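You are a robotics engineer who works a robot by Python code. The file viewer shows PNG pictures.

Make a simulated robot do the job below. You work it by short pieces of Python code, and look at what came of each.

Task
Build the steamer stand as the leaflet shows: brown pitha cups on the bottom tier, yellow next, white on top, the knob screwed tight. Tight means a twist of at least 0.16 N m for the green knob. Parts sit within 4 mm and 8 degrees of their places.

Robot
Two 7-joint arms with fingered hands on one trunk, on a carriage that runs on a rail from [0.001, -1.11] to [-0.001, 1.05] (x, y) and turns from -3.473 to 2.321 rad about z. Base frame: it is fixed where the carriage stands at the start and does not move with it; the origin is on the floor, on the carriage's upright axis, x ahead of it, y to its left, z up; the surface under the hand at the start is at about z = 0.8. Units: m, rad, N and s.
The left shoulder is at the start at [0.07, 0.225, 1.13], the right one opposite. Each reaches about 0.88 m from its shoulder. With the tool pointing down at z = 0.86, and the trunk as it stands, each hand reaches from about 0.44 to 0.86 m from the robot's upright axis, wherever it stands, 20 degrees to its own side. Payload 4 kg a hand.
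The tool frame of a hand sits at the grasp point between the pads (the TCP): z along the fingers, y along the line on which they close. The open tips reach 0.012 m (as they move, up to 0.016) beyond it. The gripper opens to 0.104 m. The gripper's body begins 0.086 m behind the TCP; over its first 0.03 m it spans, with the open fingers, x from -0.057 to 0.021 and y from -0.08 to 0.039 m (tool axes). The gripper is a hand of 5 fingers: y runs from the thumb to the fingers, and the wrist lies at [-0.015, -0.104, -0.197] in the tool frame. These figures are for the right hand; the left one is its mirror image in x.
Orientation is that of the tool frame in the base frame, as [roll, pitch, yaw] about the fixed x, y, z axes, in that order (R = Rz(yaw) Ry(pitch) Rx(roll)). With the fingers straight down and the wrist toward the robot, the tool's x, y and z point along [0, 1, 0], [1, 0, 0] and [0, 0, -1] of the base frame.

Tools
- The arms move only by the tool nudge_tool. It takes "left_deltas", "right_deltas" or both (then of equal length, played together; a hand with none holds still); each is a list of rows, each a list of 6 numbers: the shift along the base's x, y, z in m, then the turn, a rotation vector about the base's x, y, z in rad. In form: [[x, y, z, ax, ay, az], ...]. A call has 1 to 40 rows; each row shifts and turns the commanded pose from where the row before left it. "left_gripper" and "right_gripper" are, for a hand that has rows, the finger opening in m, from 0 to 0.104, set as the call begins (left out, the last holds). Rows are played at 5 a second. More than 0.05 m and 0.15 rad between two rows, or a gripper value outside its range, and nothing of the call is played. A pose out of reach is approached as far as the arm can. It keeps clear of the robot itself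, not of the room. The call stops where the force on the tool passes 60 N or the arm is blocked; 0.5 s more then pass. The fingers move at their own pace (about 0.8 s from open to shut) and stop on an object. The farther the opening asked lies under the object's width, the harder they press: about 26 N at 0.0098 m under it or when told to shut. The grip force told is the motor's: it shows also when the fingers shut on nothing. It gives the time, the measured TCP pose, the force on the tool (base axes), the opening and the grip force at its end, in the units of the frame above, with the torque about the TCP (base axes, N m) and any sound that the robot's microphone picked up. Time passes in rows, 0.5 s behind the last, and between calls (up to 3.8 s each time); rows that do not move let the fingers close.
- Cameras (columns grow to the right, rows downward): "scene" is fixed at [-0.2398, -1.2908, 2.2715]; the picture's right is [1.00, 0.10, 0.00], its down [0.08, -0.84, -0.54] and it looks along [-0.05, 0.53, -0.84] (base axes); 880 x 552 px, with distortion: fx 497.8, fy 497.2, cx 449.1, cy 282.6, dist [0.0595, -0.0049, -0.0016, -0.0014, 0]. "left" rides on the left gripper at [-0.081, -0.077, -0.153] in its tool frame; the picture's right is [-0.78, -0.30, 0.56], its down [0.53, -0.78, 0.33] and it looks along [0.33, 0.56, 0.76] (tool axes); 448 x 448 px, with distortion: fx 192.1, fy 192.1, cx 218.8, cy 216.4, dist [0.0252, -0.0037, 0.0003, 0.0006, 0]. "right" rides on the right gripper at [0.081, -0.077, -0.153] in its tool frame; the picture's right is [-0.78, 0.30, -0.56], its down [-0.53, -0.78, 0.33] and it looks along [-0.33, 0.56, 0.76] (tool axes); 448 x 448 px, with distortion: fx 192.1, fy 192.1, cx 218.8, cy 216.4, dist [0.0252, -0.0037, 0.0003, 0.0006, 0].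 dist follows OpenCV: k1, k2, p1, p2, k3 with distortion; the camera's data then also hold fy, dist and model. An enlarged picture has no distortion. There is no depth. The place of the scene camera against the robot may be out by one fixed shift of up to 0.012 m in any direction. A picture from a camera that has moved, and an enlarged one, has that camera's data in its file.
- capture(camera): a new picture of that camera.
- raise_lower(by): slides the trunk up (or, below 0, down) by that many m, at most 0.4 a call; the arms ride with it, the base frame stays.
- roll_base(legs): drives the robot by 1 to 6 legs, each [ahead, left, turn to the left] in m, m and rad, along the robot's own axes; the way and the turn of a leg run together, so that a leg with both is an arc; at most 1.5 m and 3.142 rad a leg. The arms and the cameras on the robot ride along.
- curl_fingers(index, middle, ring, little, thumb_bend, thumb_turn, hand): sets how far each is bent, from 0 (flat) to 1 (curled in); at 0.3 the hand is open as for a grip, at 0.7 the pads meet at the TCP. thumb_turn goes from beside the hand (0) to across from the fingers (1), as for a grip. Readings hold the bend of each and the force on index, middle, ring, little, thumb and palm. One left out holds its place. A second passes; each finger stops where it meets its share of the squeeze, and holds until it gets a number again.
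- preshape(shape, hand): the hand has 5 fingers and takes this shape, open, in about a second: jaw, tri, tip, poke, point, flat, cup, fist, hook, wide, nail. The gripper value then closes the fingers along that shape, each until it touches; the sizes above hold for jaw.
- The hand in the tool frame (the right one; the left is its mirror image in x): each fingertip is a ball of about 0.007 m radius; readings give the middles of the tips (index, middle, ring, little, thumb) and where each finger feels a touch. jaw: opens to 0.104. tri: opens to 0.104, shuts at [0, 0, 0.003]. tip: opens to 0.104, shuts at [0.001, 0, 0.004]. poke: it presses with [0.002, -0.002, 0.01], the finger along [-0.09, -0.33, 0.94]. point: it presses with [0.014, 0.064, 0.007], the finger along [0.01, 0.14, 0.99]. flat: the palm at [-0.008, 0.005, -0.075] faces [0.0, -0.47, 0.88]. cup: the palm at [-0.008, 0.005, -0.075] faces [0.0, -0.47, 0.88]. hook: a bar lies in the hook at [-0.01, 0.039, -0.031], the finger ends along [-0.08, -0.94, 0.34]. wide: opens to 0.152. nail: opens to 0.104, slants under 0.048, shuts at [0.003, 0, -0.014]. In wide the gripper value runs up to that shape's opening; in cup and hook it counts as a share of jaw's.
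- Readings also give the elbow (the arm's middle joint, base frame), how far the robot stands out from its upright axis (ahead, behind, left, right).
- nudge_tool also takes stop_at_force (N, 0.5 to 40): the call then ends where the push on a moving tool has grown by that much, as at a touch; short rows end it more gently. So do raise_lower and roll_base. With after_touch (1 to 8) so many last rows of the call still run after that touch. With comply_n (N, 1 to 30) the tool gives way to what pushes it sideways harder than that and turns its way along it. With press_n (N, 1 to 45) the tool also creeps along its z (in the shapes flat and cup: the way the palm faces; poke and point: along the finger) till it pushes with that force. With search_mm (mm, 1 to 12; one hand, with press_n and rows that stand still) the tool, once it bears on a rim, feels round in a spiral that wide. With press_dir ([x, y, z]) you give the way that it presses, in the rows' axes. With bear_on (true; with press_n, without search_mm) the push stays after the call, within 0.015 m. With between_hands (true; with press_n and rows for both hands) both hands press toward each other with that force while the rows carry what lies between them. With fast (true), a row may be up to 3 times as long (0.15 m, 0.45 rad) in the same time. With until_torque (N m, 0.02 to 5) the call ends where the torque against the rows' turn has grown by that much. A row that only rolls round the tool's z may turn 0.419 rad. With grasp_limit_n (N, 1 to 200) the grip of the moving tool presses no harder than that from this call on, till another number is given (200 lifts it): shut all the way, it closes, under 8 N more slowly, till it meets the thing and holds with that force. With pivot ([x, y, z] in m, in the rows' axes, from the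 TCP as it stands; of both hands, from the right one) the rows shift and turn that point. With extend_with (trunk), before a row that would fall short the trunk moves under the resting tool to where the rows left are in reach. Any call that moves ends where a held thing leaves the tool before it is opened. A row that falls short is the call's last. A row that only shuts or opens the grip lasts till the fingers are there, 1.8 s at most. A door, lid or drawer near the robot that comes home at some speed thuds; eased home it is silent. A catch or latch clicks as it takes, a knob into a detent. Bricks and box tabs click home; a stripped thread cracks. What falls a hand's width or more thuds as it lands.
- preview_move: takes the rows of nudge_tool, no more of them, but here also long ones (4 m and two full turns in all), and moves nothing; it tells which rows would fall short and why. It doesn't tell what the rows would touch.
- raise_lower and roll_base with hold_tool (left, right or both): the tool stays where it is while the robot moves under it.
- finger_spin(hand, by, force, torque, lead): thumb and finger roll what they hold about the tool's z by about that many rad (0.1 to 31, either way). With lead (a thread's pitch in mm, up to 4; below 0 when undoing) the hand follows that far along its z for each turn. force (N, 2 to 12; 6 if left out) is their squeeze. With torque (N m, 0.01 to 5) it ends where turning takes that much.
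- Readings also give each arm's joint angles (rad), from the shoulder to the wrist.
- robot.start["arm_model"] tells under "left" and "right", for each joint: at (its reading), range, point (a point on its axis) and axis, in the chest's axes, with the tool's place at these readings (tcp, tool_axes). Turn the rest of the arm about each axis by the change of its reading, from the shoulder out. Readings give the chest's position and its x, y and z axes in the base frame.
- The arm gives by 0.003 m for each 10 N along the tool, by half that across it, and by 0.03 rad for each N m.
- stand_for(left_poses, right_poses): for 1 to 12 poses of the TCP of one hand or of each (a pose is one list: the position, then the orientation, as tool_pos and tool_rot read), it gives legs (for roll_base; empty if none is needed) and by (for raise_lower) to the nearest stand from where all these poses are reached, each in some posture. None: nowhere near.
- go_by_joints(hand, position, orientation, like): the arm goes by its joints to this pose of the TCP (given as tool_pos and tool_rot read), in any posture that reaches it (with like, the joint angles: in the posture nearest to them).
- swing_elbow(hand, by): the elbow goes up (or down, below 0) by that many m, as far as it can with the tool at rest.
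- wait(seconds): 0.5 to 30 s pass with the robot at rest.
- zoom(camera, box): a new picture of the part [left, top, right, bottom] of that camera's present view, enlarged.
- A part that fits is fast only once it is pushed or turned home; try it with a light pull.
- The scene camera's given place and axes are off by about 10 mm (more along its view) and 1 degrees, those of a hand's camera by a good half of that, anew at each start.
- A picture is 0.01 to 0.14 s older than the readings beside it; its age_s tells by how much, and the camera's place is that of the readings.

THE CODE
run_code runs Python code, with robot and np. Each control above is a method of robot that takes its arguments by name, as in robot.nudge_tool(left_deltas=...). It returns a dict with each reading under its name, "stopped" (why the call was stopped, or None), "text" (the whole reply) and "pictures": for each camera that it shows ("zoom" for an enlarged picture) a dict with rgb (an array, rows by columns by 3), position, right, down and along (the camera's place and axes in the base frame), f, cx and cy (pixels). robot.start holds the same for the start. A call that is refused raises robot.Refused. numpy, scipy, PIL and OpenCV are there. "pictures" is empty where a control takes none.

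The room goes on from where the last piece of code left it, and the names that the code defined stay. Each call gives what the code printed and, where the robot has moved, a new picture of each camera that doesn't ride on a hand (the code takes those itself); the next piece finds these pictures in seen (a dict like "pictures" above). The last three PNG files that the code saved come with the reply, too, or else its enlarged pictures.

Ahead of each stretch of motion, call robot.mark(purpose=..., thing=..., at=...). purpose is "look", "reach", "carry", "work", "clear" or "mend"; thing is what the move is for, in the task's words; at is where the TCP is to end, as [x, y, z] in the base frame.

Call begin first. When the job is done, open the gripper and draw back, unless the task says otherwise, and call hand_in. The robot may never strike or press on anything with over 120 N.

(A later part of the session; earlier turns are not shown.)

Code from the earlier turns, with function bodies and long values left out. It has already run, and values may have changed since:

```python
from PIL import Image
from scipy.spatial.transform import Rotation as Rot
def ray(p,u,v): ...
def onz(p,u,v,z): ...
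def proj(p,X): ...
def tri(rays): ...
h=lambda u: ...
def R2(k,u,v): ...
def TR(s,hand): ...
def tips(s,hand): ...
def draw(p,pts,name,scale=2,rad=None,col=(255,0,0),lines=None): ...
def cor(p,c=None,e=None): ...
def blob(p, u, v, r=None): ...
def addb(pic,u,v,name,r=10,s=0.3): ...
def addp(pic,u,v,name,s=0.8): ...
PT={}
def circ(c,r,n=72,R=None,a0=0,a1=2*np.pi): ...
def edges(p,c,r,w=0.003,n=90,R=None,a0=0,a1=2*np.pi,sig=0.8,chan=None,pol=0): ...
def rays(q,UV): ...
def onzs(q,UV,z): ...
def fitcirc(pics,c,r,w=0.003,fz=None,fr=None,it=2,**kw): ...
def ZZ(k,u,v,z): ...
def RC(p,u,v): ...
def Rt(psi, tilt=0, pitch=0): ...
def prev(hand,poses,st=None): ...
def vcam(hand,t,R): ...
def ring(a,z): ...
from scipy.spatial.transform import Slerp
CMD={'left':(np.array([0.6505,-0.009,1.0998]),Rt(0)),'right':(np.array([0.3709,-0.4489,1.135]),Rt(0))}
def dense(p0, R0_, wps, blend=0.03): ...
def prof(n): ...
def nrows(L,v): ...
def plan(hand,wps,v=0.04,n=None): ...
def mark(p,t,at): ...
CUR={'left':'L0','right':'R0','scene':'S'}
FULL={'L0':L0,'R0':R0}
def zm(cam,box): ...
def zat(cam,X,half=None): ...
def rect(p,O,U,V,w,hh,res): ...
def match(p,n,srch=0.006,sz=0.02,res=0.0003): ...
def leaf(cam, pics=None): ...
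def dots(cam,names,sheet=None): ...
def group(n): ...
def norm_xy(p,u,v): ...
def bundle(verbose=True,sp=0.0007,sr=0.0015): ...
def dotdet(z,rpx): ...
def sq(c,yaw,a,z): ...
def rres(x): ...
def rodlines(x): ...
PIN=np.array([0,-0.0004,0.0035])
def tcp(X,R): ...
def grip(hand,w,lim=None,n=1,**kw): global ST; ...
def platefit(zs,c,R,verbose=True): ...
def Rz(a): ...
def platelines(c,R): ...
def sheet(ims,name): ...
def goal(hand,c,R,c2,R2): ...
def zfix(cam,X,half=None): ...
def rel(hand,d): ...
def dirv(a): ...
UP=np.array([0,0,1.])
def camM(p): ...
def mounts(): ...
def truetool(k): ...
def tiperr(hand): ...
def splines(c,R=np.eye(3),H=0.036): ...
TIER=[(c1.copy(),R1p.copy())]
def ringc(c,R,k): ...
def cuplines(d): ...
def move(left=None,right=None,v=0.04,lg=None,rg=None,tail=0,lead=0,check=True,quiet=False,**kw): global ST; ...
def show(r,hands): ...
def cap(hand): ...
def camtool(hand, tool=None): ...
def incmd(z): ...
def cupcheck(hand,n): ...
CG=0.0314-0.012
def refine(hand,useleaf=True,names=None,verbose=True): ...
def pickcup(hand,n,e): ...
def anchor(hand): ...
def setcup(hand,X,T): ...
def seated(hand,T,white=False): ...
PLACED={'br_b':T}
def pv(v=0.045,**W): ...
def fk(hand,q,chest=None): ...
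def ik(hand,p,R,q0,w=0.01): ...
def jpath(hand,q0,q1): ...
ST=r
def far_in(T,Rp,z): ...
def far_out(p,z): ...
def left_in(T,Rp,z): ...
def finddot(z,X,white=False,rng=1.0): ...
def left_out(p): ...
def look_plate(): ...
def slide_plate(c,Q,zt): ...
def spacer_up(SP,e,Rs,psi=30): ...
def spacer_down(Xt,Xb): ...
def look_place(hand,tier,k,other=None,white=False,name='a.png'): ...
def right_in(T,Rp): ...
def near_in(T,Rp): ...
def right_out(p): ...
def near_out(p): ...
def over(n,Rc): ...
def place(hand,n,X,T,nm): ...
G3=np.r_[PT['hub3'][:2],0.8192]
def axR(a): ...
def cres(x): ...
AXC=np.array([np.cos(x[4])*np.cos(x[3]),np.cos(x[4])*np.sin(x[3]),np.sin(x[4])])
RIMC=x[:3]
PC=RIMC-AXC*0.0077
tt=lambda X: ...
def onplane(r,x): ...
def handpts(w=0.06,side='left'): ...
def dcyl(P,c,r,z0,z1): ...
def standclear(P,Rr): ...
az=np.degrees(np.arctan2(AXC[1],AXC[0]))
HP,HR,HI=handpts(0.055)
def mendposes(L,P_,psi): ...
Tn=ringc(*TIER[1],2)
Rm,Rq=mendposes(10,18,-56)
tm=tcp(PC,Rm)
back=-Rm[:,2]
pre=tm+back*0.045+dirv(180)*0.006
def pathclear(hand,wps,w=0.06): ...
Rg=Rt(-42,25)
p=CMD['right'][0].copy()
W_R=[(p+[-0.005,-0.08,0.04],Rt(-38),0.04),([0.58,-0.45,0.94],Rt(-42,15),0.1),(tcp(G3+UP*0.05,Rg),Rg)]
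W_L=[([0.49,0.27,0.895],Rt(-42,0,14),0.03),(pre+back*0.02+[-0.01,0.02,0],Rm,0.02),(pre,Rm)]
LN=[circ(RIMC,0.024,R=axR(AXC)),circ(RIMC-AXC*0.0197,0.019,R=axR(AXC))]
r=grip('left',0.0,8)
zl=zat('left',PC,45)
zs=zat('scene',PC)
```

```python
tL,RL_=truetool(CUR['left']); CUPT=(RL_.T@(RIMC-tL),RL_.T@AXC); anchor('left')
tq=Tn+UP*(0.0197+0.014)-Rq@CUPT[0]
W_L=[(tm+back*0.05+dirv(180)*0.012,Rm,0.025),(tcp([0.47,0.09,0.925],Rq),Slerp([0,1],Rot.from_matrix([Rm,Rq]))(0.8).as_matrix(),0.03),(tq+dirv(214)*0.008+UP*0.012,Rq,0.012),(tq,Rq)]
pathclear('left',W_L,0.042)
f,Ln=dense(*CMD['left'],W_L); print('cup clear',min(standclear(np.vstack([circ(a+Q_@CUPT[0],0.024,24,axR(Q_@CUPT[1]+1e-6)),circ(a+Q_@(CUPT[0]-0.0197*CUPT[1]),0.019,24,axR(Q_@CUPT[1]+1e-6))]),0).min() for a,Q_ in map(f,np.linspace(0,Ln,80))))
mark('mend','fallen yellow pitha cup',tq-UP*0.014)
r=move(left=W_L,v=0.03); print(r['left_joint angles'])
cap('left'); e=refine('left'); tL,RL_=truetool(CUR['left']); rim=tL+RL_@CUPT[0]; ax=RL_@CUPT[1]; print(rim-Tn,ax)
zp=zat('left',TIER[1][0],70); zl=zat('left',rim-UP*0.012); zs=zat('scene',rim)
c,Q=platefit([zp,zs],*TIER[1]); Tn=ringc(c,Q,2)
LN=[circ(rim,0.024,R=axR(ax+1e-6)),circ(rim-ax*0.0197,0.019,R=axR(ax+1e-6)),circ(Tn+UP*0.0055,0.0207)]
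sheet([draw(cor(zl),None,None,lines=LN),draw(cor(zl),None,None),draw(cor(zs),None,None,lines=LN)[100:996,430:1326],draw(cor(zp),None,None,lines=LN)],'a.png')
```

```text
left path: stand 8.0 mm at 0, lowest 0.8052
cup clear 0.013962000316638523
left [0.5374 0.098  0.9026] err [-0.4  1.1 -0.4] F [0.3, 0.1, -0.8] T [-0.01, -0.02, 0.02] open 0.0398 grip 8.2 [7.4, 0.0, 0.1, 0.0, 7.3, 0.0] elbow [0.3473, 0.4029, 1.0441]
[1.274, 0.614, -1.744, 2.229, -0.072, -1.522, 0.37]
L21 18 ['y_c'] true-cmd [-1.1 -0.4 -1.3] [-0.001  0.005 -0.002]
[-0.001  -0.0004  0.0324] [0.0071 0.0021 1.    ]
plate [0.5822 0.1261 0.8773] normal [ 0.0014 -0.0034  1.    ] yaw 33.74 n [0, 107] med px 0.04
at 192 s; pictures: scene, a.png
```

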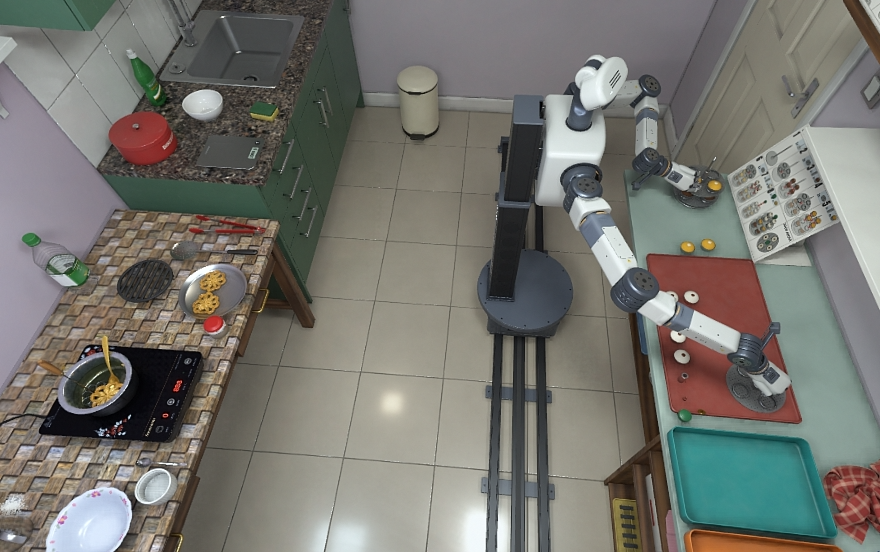

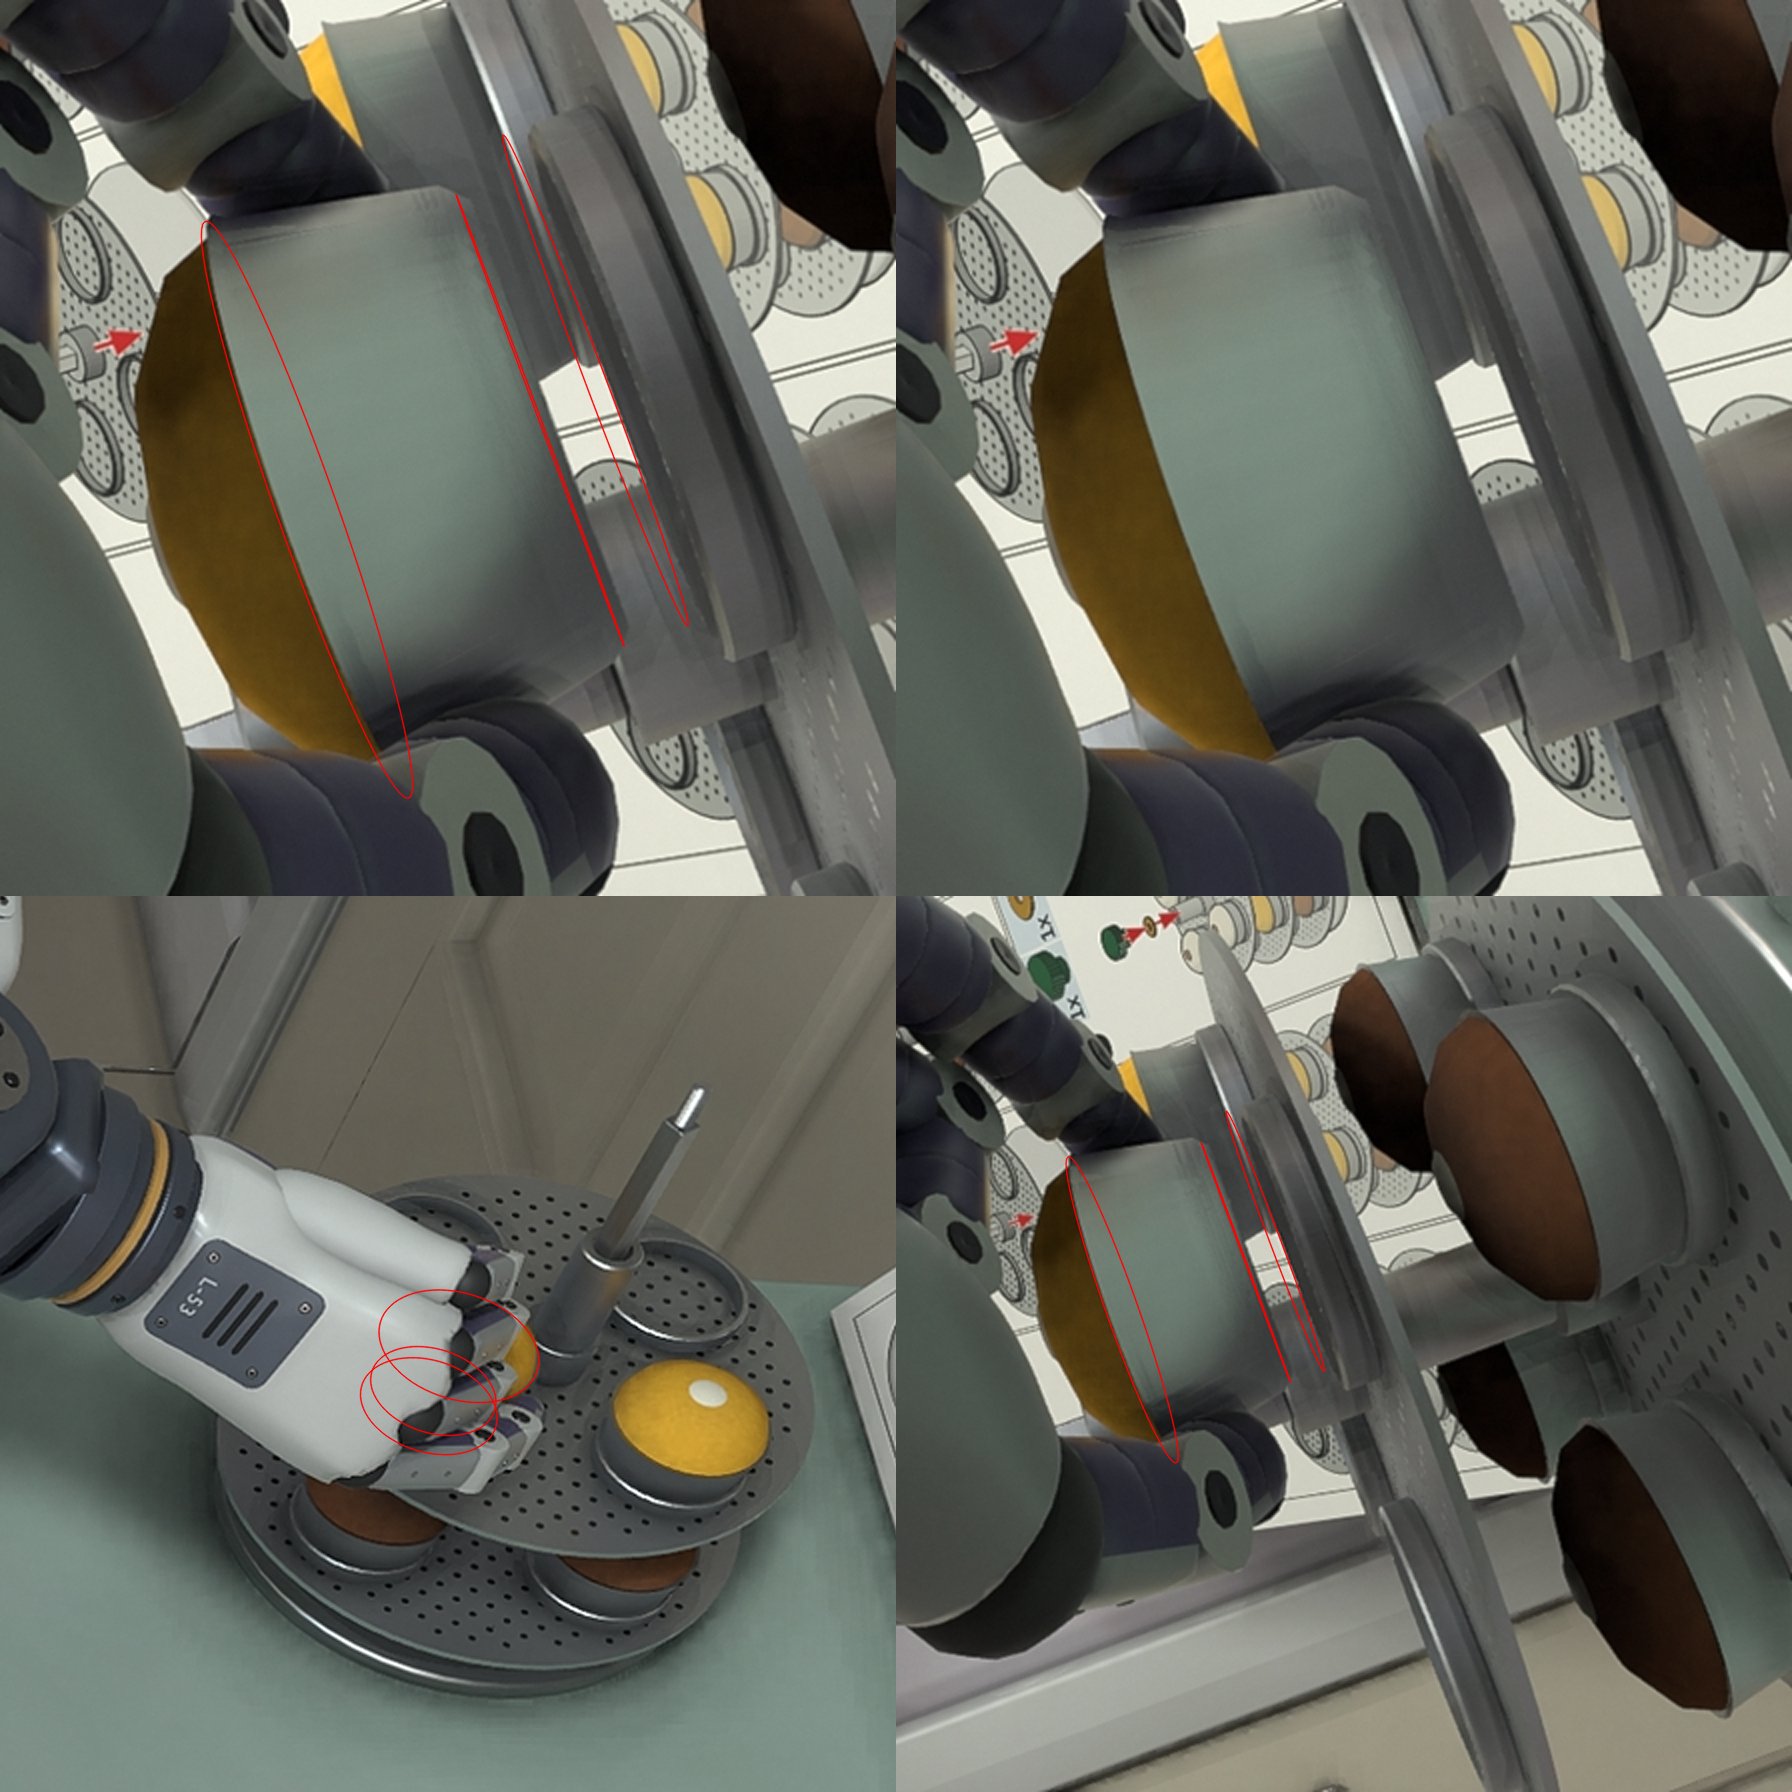

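```python
def setcup(hand,X,T):
    anchor(hand); d=T+UP*0.0314-X; dxy=d*[1,1,0]
    assert np.linalg.norm(dxy)<0.006 and -0.02<d[2]<-0.006,d
    return move(**{hand:[(CMD[hand][0]+dxy-UP*0.003,None,0.002),rel(hand,d-UP*0.0003)]},v=0.004,stop_at_force=3.0)
Tn=ringc(np.array([0.5831,0.1282,0.8754]),Rz(33.8),2)
r=setcup('left',rim+UP*0.0117,Tn)
cap('left'); e=refine('left'); zl=zat('left',Tn+UP*0.012); zs=zat('scene',Tn)
LN=cuplines(Tn+UP*0.0314)+[circ(Tn+UP*0.0055,0.0222)]
sheet([draw(cor(zl),None,None,lines=LN),draw(cor(zl),None,None)],'a.png')
```

```text
left [0.5393 0.0976 0.8894] err [1.4 0.5 0.6] F [-1.1, -0.2, 1.4] T [0.01, 0.03, 0.02] open 0.0398 grip 7.4 [7.1, 0.0, 0.1, 0.0, 7.2, 0.0] elbow [0.3419, 0.403, 1.0372]
L22 17 ['y_c'] true-cmd [0.4 0.4 0.4] [-0.003  0.005 -0.001]
at 194 s; pictures: scene, a.png
```

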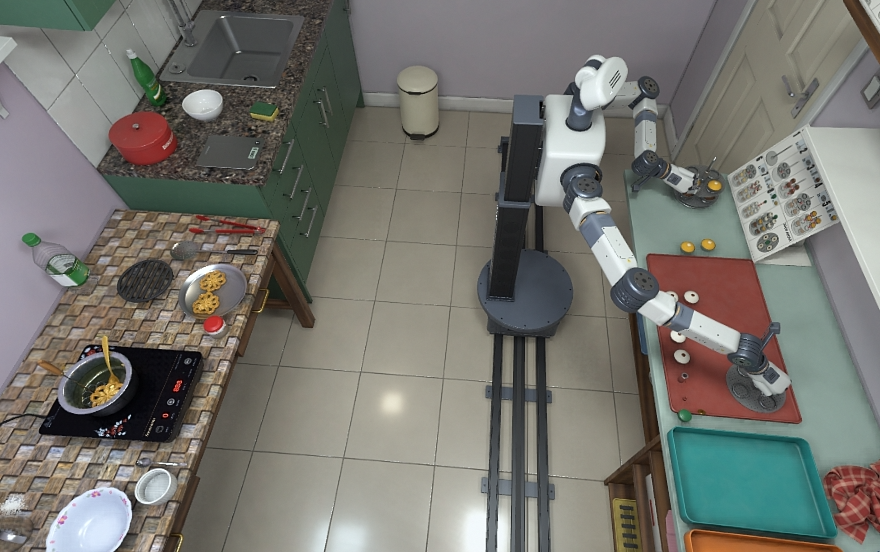

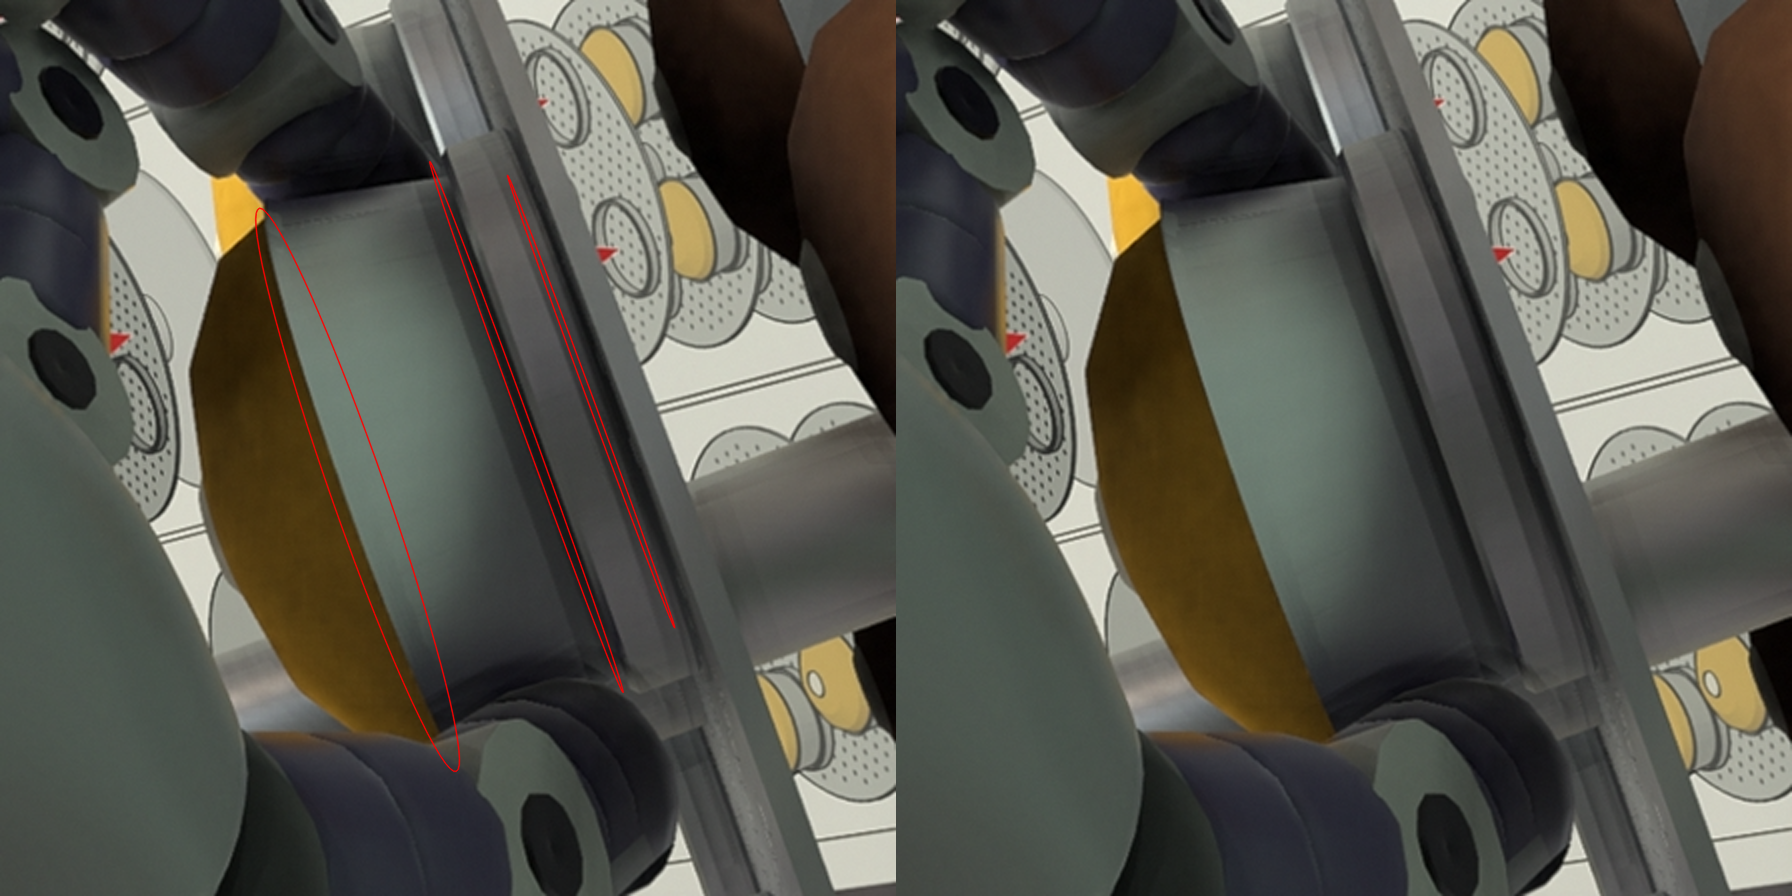

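```python
PLACED['y_a']=Tn; p=CMD['left'][0].copy(); nm='yellow pitha cup'; n='y_d'; Rc=Rt(-38)
mark('clear',nm,p-Rq[:,2]*0.05+UP*0.01)
r=grip('left',0.058)
W_L=[(p-Rq[:,2]*0.05+UP*0.012,Rq,0.02),([0.47,-0.04,0.92],Rt(-42,25),0.05),(tcp(PT[n]+UP*0.05,Rc),Rc,0.02),(tcp(PT[n]+UP*0.025,Rc),Rc)]
T_=PLACED.pop('y_a'); pathclear('left',W_L); PLACED['y_a']=T_
mark('reach',nm,tcp(PT[n]-UP*CG,Rc))
r=move(left=W_L,v=0.04)
cap('left'); e=refine('left'); zs=zat('scene',Tn)
sheet([draw(cor(zat('left',PT[n],45)),None,None,lines=cuplines(PT[n])),draw(cor(zs),None,None,lines=cuplines(Tn+UP*0.0314))[100:996,430:1326]],'a.png')
```

```text
left [0.5395 0.0978 0.8892] err [1.6 0.7 0.4] F [0.6, -0.4, 0.4] T [-0.02, 0.01, -0.01] open 0.0582 grip 0.1 [0.0, 0.0, 0.1, 0.1, 0.0, 0.0] elbow [0.3419, 0.403, 1.0372]
[0.0001, 0.0364, 0.0038] [0.0001, -0.0365, 0.0029]
left path: stand 4.4 mm at 0, lowest 0.8481
left [ 0.5135 -0.1473  0.8618] err [ 2.7 -0.2  2.2] F [0.1, 0.6, -0.1] T [0.03, -0.03, -0.01] open 0.0582 grip 0.1 [0.0, 0.1, 0.0, 0.1, 0.0, 0.0] elbow [0.358, 0.2214, 0.9531]
L23 8 ['w_a', 'w_b', 'y_d'] true-cmd [ 1.2 -0.8  1.6] [-0.004  0.005 -0.001]
at 198 s; pictures: scene, a.png
```

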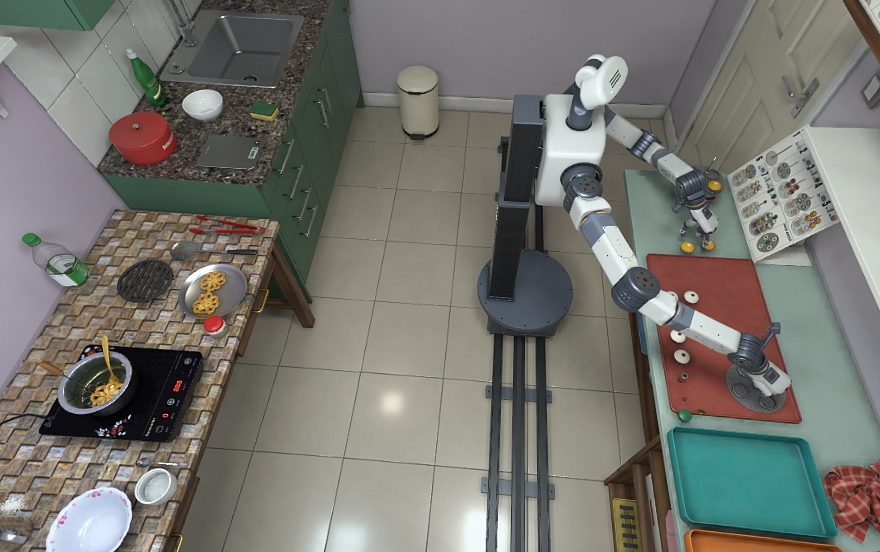

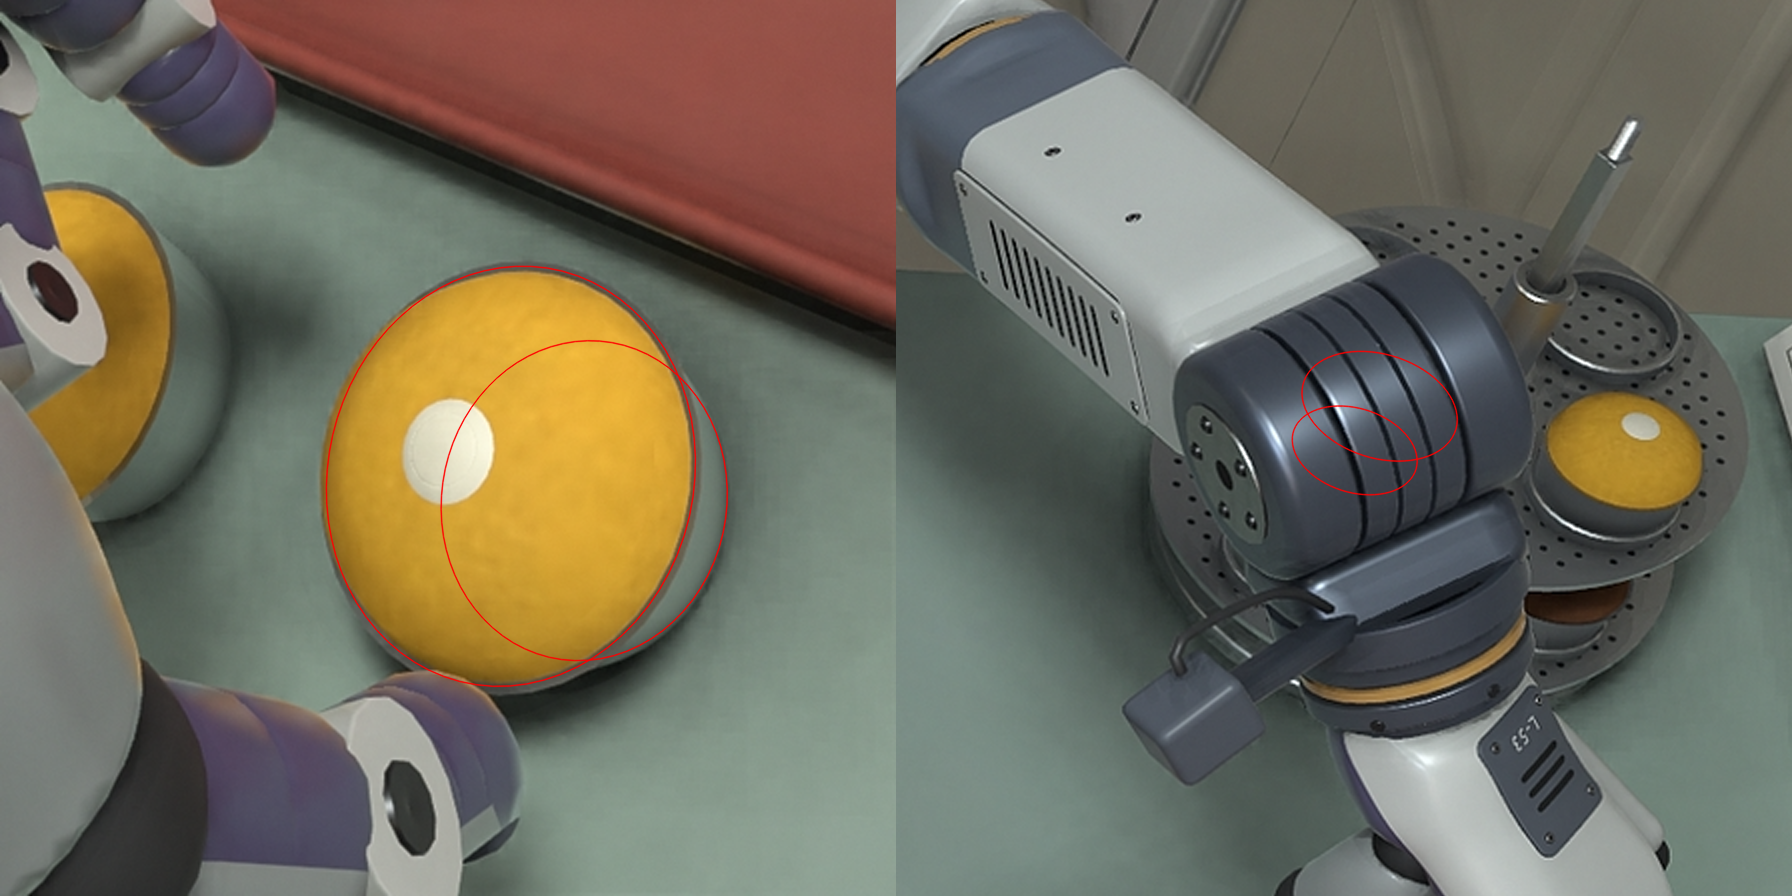

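```python
def look_place(hand,tier,k,other=None,white=False,name='a.png'):
    cap(hand); e=refine(hand); t,R=truetool(CUR[hand]); pin=t+R@PIN
    zp=zat(hand,TIER[tier][0],80); c,Q=platefit([zp],*TIER[tier]); T=ringc(c,Q,k)
    z=zat(hand,pin+UP*0.005); D=pin+UP*CG; u,v,a=finddot(z,D,white); X=onz(cor(z),u,v,D[2])
    ok=0.7<a<1.0 and np.linalg.norm(X-D)<0.0025 and np.linalg.norm((X-T)[:2])<0.005 and np.linalg.norm(c-TIER[tier][0])<0.0025
    print('dot-pin',((X-D)*1000).round(1),'area',round(a,2),'dot-ring',((X-T)*1000).round(1),'ok',ok)
    LN=cuplines(X)+[circ(T+UP*0.0055,0.0207)]
    ims=[draw(cor(z),None,None,lines=LN),draw(cor(zp),None,None,lines=LN)]
    if other:
        cap(other); refine(other,verbose=False); zo=zat(other,pin); ims+=[draw(cor(zo),None,None,lines=LN),draw(cor(zo),None,None)]
    sheet(ims,name)
    return X,T,ok
def place(hand,n,X,T,nm):
    r=setcup(hand,X,T); im=seated(hand,T); Image.fromarray(im).save('b.png')
    pin=TR(r,hand)[0]+CMD[hand][1]@PIN
    assert np.linalg.norm((pin-T)[:2])<0.006 and abs(pin[2]-(T[2]+0.012))<0.003,('not seated',pin-T)
    PLACED[n]=T; p=CMD[hand][0].copy(); mark('clear',nm,p+UP*0.045); grip(hand,0.058); return p
r=pickcup('left',n,e); T=ringc(*TIER[1],0); Rp=Rt(-48); mark('carry',nm,tcp(T+UP*0.012,Rp))
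W_L=[(CMD['left'][0]+UP*0.06,None,0.035),([0.45,-0.02,0.93],Rt(-40),0.06)]+far_in(T,Rp,0.95); pathclear('left',W_L,0.04)
r=move(left=W_L,v=0.045); print(r['left_joint angles'])
X,T,ok=look_place('left',1,0)
```

```text
left [ 0.5115 -0.1463  0.8139] err [1.9 0.1 0.3] F [0.4, -0.2, 0.3] T [0.01, 0.01, 0.02] open 0.0582 grip 0.0 [0.0, 0.1, 0.0, 0.0, 0.0, 0.0] elbow [0.3477, 0.2261, 0.9336]
left [ 0.5114 -0.1463  0.814 ] err [1.8 0.1 0.4] F [0.5, 0.5, -0.2] T [-0.01, 0.0, 0.02] open 0.038 grip 7.8 [7.4, 0.0, 0.0, 0.1, 7.3, 0.0] elbow [0.3477, 0.2261, 0.9336]
[0.0, 0.0255, 0.0043] [0.0003, -0.0278, 0.0027]
left path: stand 18.0 mm at 79, lowest 0.8021
left [0.6257 0.1586 0.9059] err [-0.5  1.9  1.1] F [-0.7, -0.9, -0.3] T [-0.03, 0.01, 0.0] open 0.0378 grip 8.2 [7.3, 0.0, 0.1, 0.0, 7.2, 0.0] elbow [0.3208, 0.4055, 0.9879]
[0.991, 0.607, -0.74, 1.553, 1.173, -1.347, -0.188]
L24 23 ['y_c'] true-cmd [-0.1  0.5  1.9] [0.001 0.003 0.003]
plate [0.5832 0.1282 0.8757] normal [-0.0043 -0.0117  0.9999] yaw 33.73 n [130] med px 0.03
dot-pin [-0.   0.3  0. ] area 0.82 dot-ring [-0.5  0.8 46.4] ok True
at 205 s; pictures: scene, a.png
```

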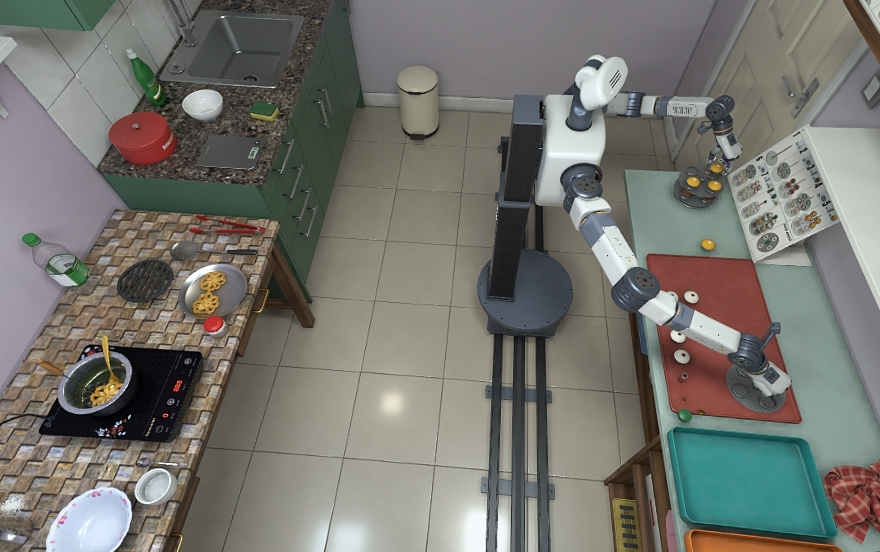

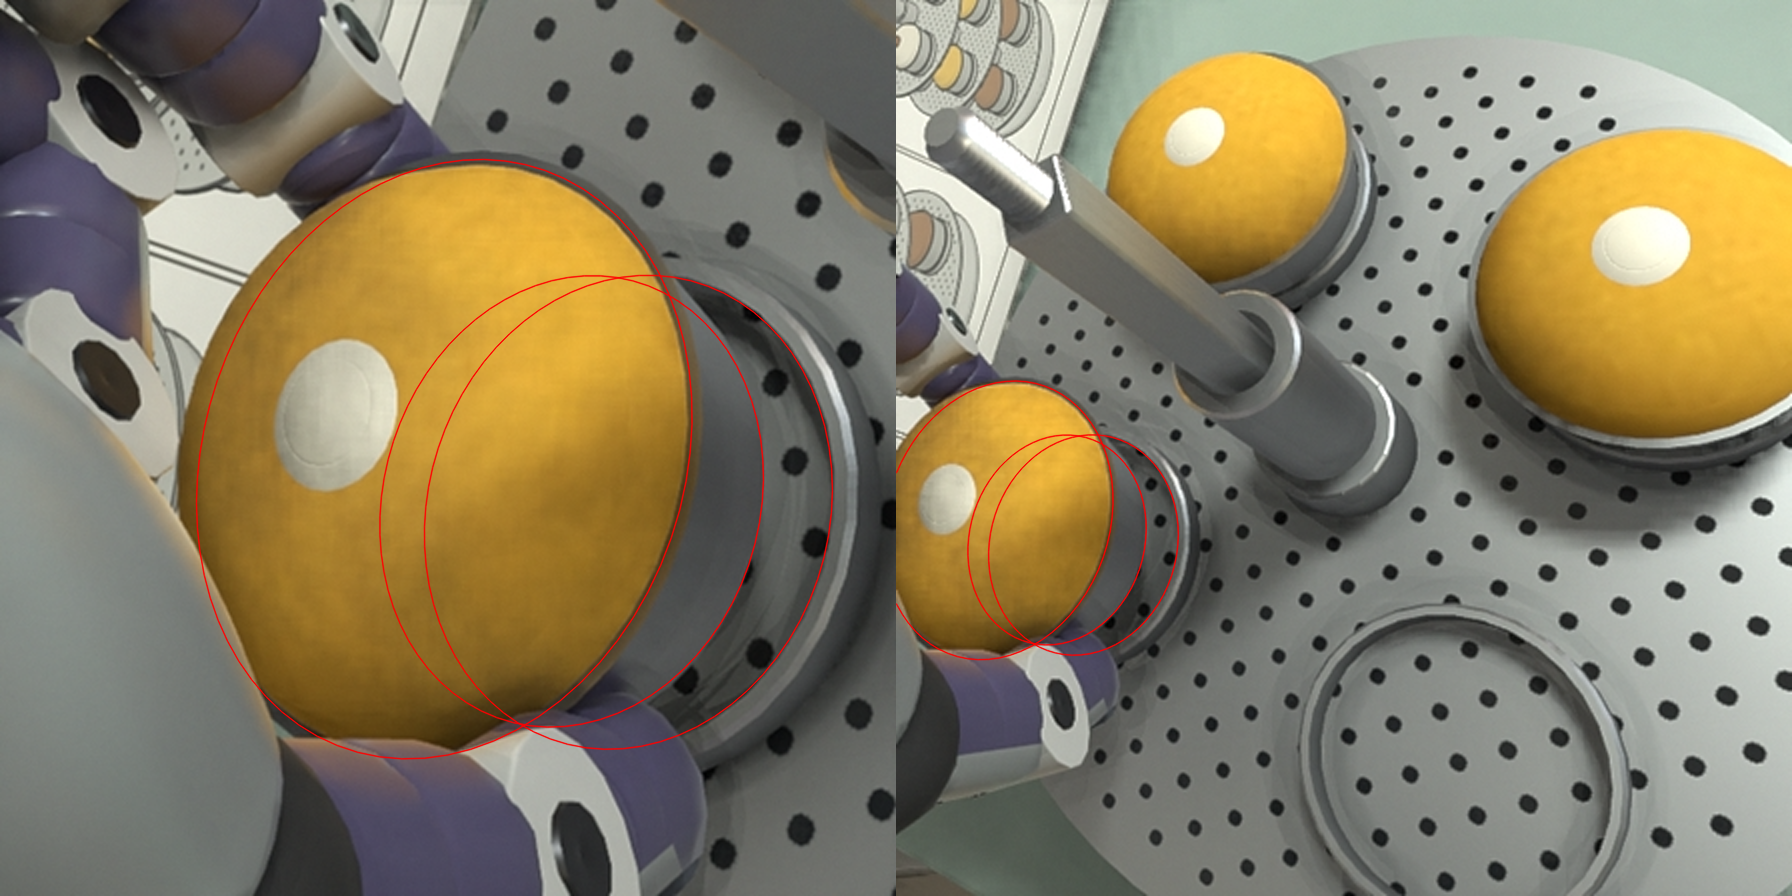

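```python
assert ok
p=place('left',n,X,T,nm)
n='y_c'; Rc=Rt(-15); mark('reach',nm,tcp(PT[n]-UP*CG,Rc))
W_L=far_out(p,0.955)+[([0.47,-0.04,0.94],Rt(-25),0.06),(tcp(PT[n]+UP*0.05,Rc),Rc,0.02),(tcp(PT[n]+UP*0.025,Rc),Rc)]
T_=PLACED.pop('y_d'); pathclear('left',W_L); PLACED['y_d']=T_
r=move(left=W_L,v=0.045)
def armclear(hand):
    pts=fk(hand,ST[hand+'_joint angles'])[2]; P=np.array([pts[3]+(pts[5]-pts[3])*u for u in np.linspace(0,1,20)]); print('forearm clear %.3f'%standclear(P,0.05).min(),pts[3],pts[5])
armclear('left')
cap('left'); e=refine('left')
sheet([draw(cor(zat('left',PT[n],45)),None,None,lines=cuplines(PT[n])),draw(cor(FULL[CUR['left']]),None,None)],'a.png')
```

```text
left [0.6268 0.1564 0.8912] err [ 0.2  0.  -0.2] F [0.0, 0.1, 0.3] T [0.02, 0.01, 0.0] open 0.0378 grip 8.1 [7.3, 0.1, 0.0, 0.0, 7.2, 0.0] elbow [0.316, 0.406, 0.9821]
left [0.6268 0.1564 0.8912] err [ 0.2  0.  -0.2] F [0.3, -0.2, 0.7] T [-0.02, -0.01, -0.01] open 0.0594 grip 0.0 [0.1, 0.0, 0.0, 0.0, 0.0, 0.1] elbow [0.316, 0.406, 0.9821]
[-0.0009, 0.0362, 0.0037] [0.0004, -0.0386, 0.0031]
left path: stand 4.6 mm at 0, lowest 0.8480
left [ 0.5848 -0.1308  0.8597] err [ 1.1 -0.3  0.2] F [-0.2, 0.2, 0.5] T [-0.01, 0.02, 0.01] open 0.0594 grip 0.1 [0.0, 0.0, 0.0, 0.1, 0.0, 0.0] elbow [0.3769, 0.2028, 0.9819]
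forearm clear 0.096 [0.3752 0.2017 0.9827] [ 0.4873 -0.0892  1.0579]
L25 13 ['y_c'] true-cmd [ 1.5 -1.3 -0.4] [-0.001  0.002 -0.004]
at 212 s; pictures: scene, b.png, a.png
```

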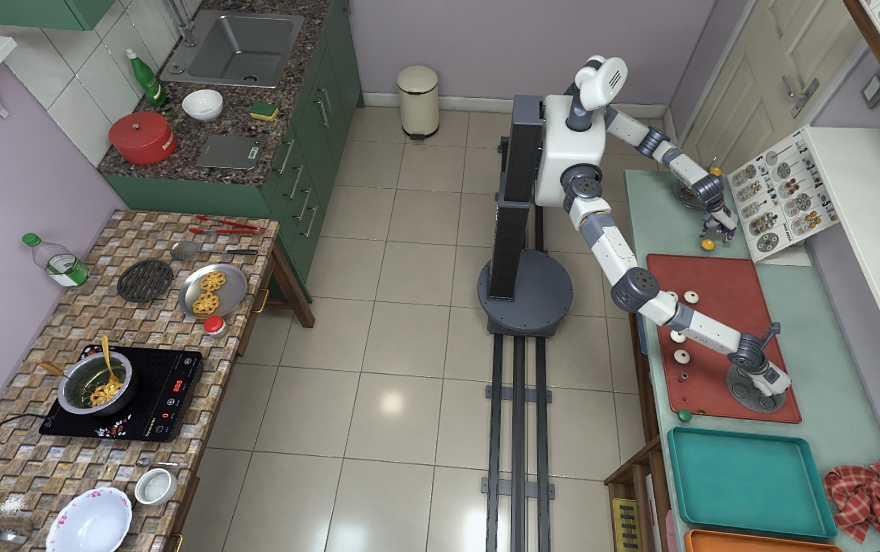

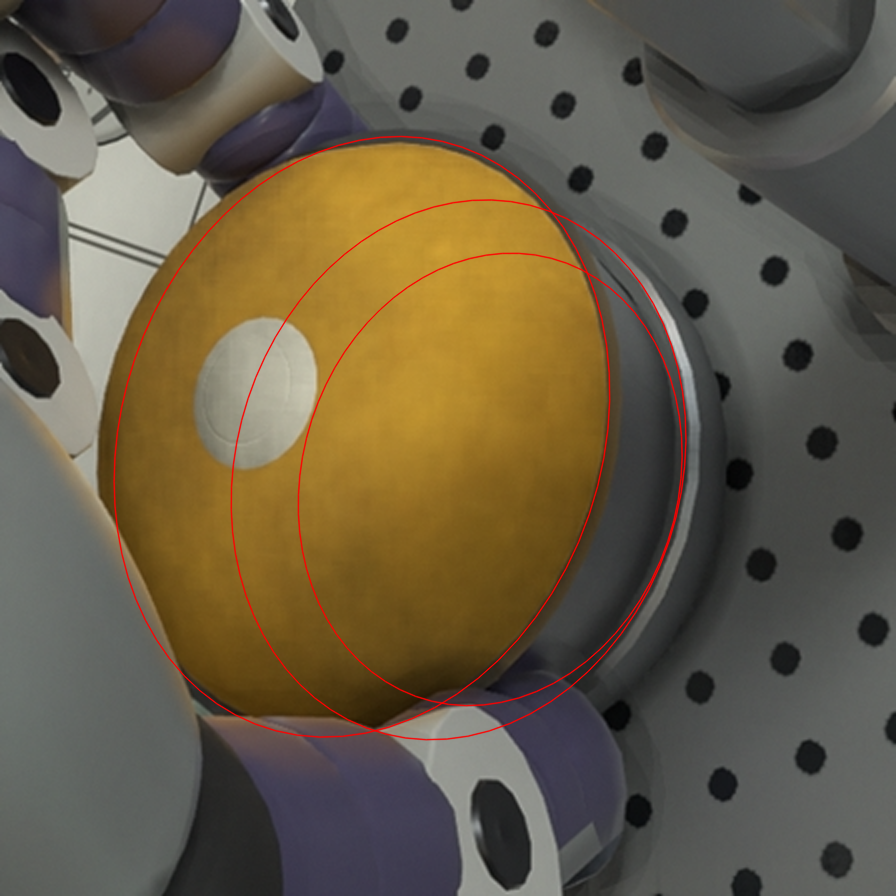

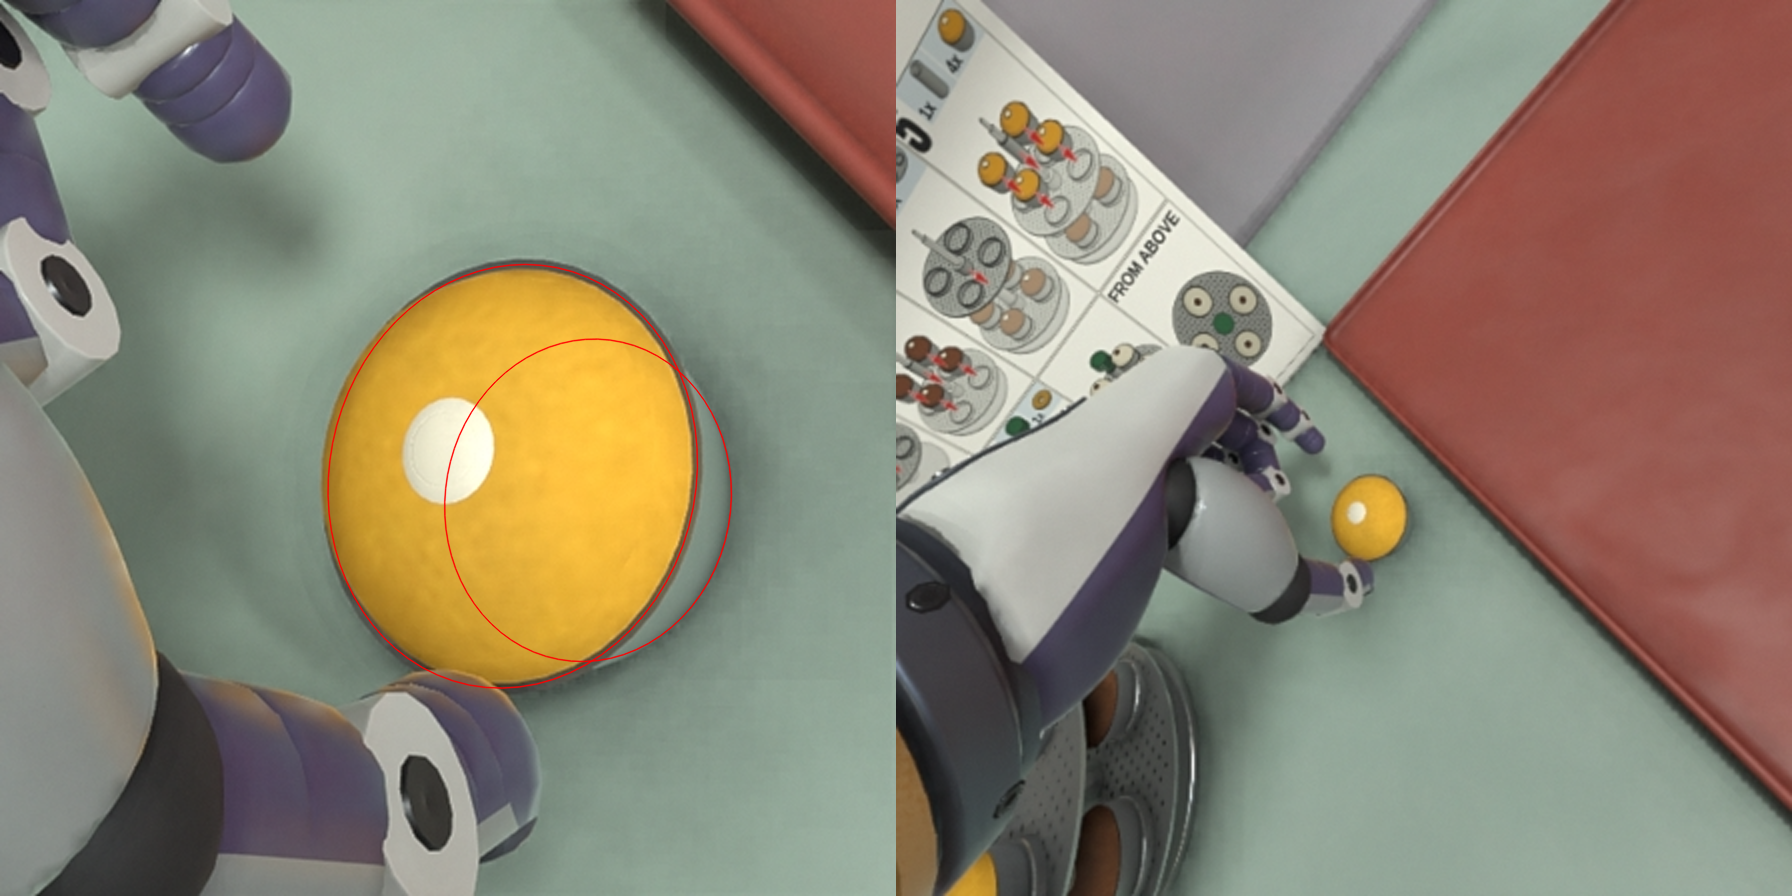

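```python
r=pickcup('left',n,e)
cap('right'); zp=incmd(zat('right',np.r_[PT['hub3'][:2],0.8077],66)); c3,R3p=platefit([zp],np.r_[PT['hub3'][:2],0.8075],Rz(22.2))
G3=c3+UP*0.0112
T=ringc(*TIER[1],1); Rp=Rt(24); mark('carry',nm,tcp(T+UP*0.012,Rp))
W_L=[(CMD['left'][0]+UP*0.06,None,0.035),([0.475,-0.02,0.935],Rt(-10),0.06)]+left_in(T,Rp,0.955); pathclear('left',W_L,0.04)
r=move(left=W_L,right=[(tcp(G3+UP*0.03,Rg),Rg,0.008),(tcp(G3,Rg),Rg)],v=0.045); armclear('left')
X,T,ok=look_place('left',1,1)
cap('right'); z=incmd(zat('right',G3,55)); c3,R3p=platefit([z],c3,R3p); print((CMD['right'][0]+Rg@PIN-c3)*1000)
draw(cor(z),None,'b.png',lines=platelines(c3,R3p))
```

```text
left [ 0.5837 -0.1277  0.8146] err [ 1.5  1.5 -0.9] F [-0.6, 0.3, 0.1] T [0.01, 0.01, 0.03] open 0.0594 grip 0.1 [0.0, 0.1, 0.0, 0.1, 0.1, 0.0] elbow [0.3657, 0.2075, 0.964]
left [ 0.5836 -0.128   0.8148] err [ 1.4  1.2 -0.7] F [-0.6, 1.0, -0.2] T [-0.02, 0.0, -0.02] open 0.0384 grip 8.0 [6.5, 0.0, 0.0, 0.1, 6.5, 0.1] elbow [0.3657, 0.2075, 0.964]
[-0.0002, 0.0253, 0.0043] [-0.0008, -0.0286, 0.0031]
plate [ 0.6255 -0.6555  0.8079] normal [-0.0007  0.0007  1.    ] yaw 21.99 n [195] med px 0.03
left path: stand 18.0 mm at 79, lowest 0.8040
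left [0.5556 0.1711 0.9035] err [ 1.2 -0.2 -1.3] F [-0.6, 1.3, -0.8] T [-0.02, -0.02, 0.01] open 0.0373 grip 8.5 [7.4, 0.0, 0.1, 0.0, 7.1, 0.1] elbow [0.3284, 0.4305, 1.0502]
right [ 0.6252 -0.657   0.8222] err [ 0.4 -0.2 -0. ] F [0.5, -0.4, -1.1] T [0.0, 0.02, 0.0] open 0.0367 grip 0.0 [0.1, 0.0, 0.1, 0.0, 0.0, 0.1] elbow [0.2073, -0.5368, 1.1014]
forearm clear 0.114 [0.3275 0.432  1.0499] [0.4552 0.1424 1.1012]
L26 15 [] true-cmd [ 2.8  0.2 -1.8] [ 0.002 -0.    -0.003]
plate [0.5835 0.1282 0.8753] normal [-0.0012 -0.0019  1.    ] yaw 33.68 n [120] med px 0.03
dot-pin [ 0.2 -1.6  0. ] area 0.82 dot-ring [ 2.2 -1.5 43.5] ok True
plate [ 0.6252 -0.6546  0.809 ] normal [0.     0.0005 1.    ] yaw 21.97 n [115] med px 0.03
[ 0.2982 -0.8125 10.1103]
at 219 s; pictures: scene, a.png, b.png
```

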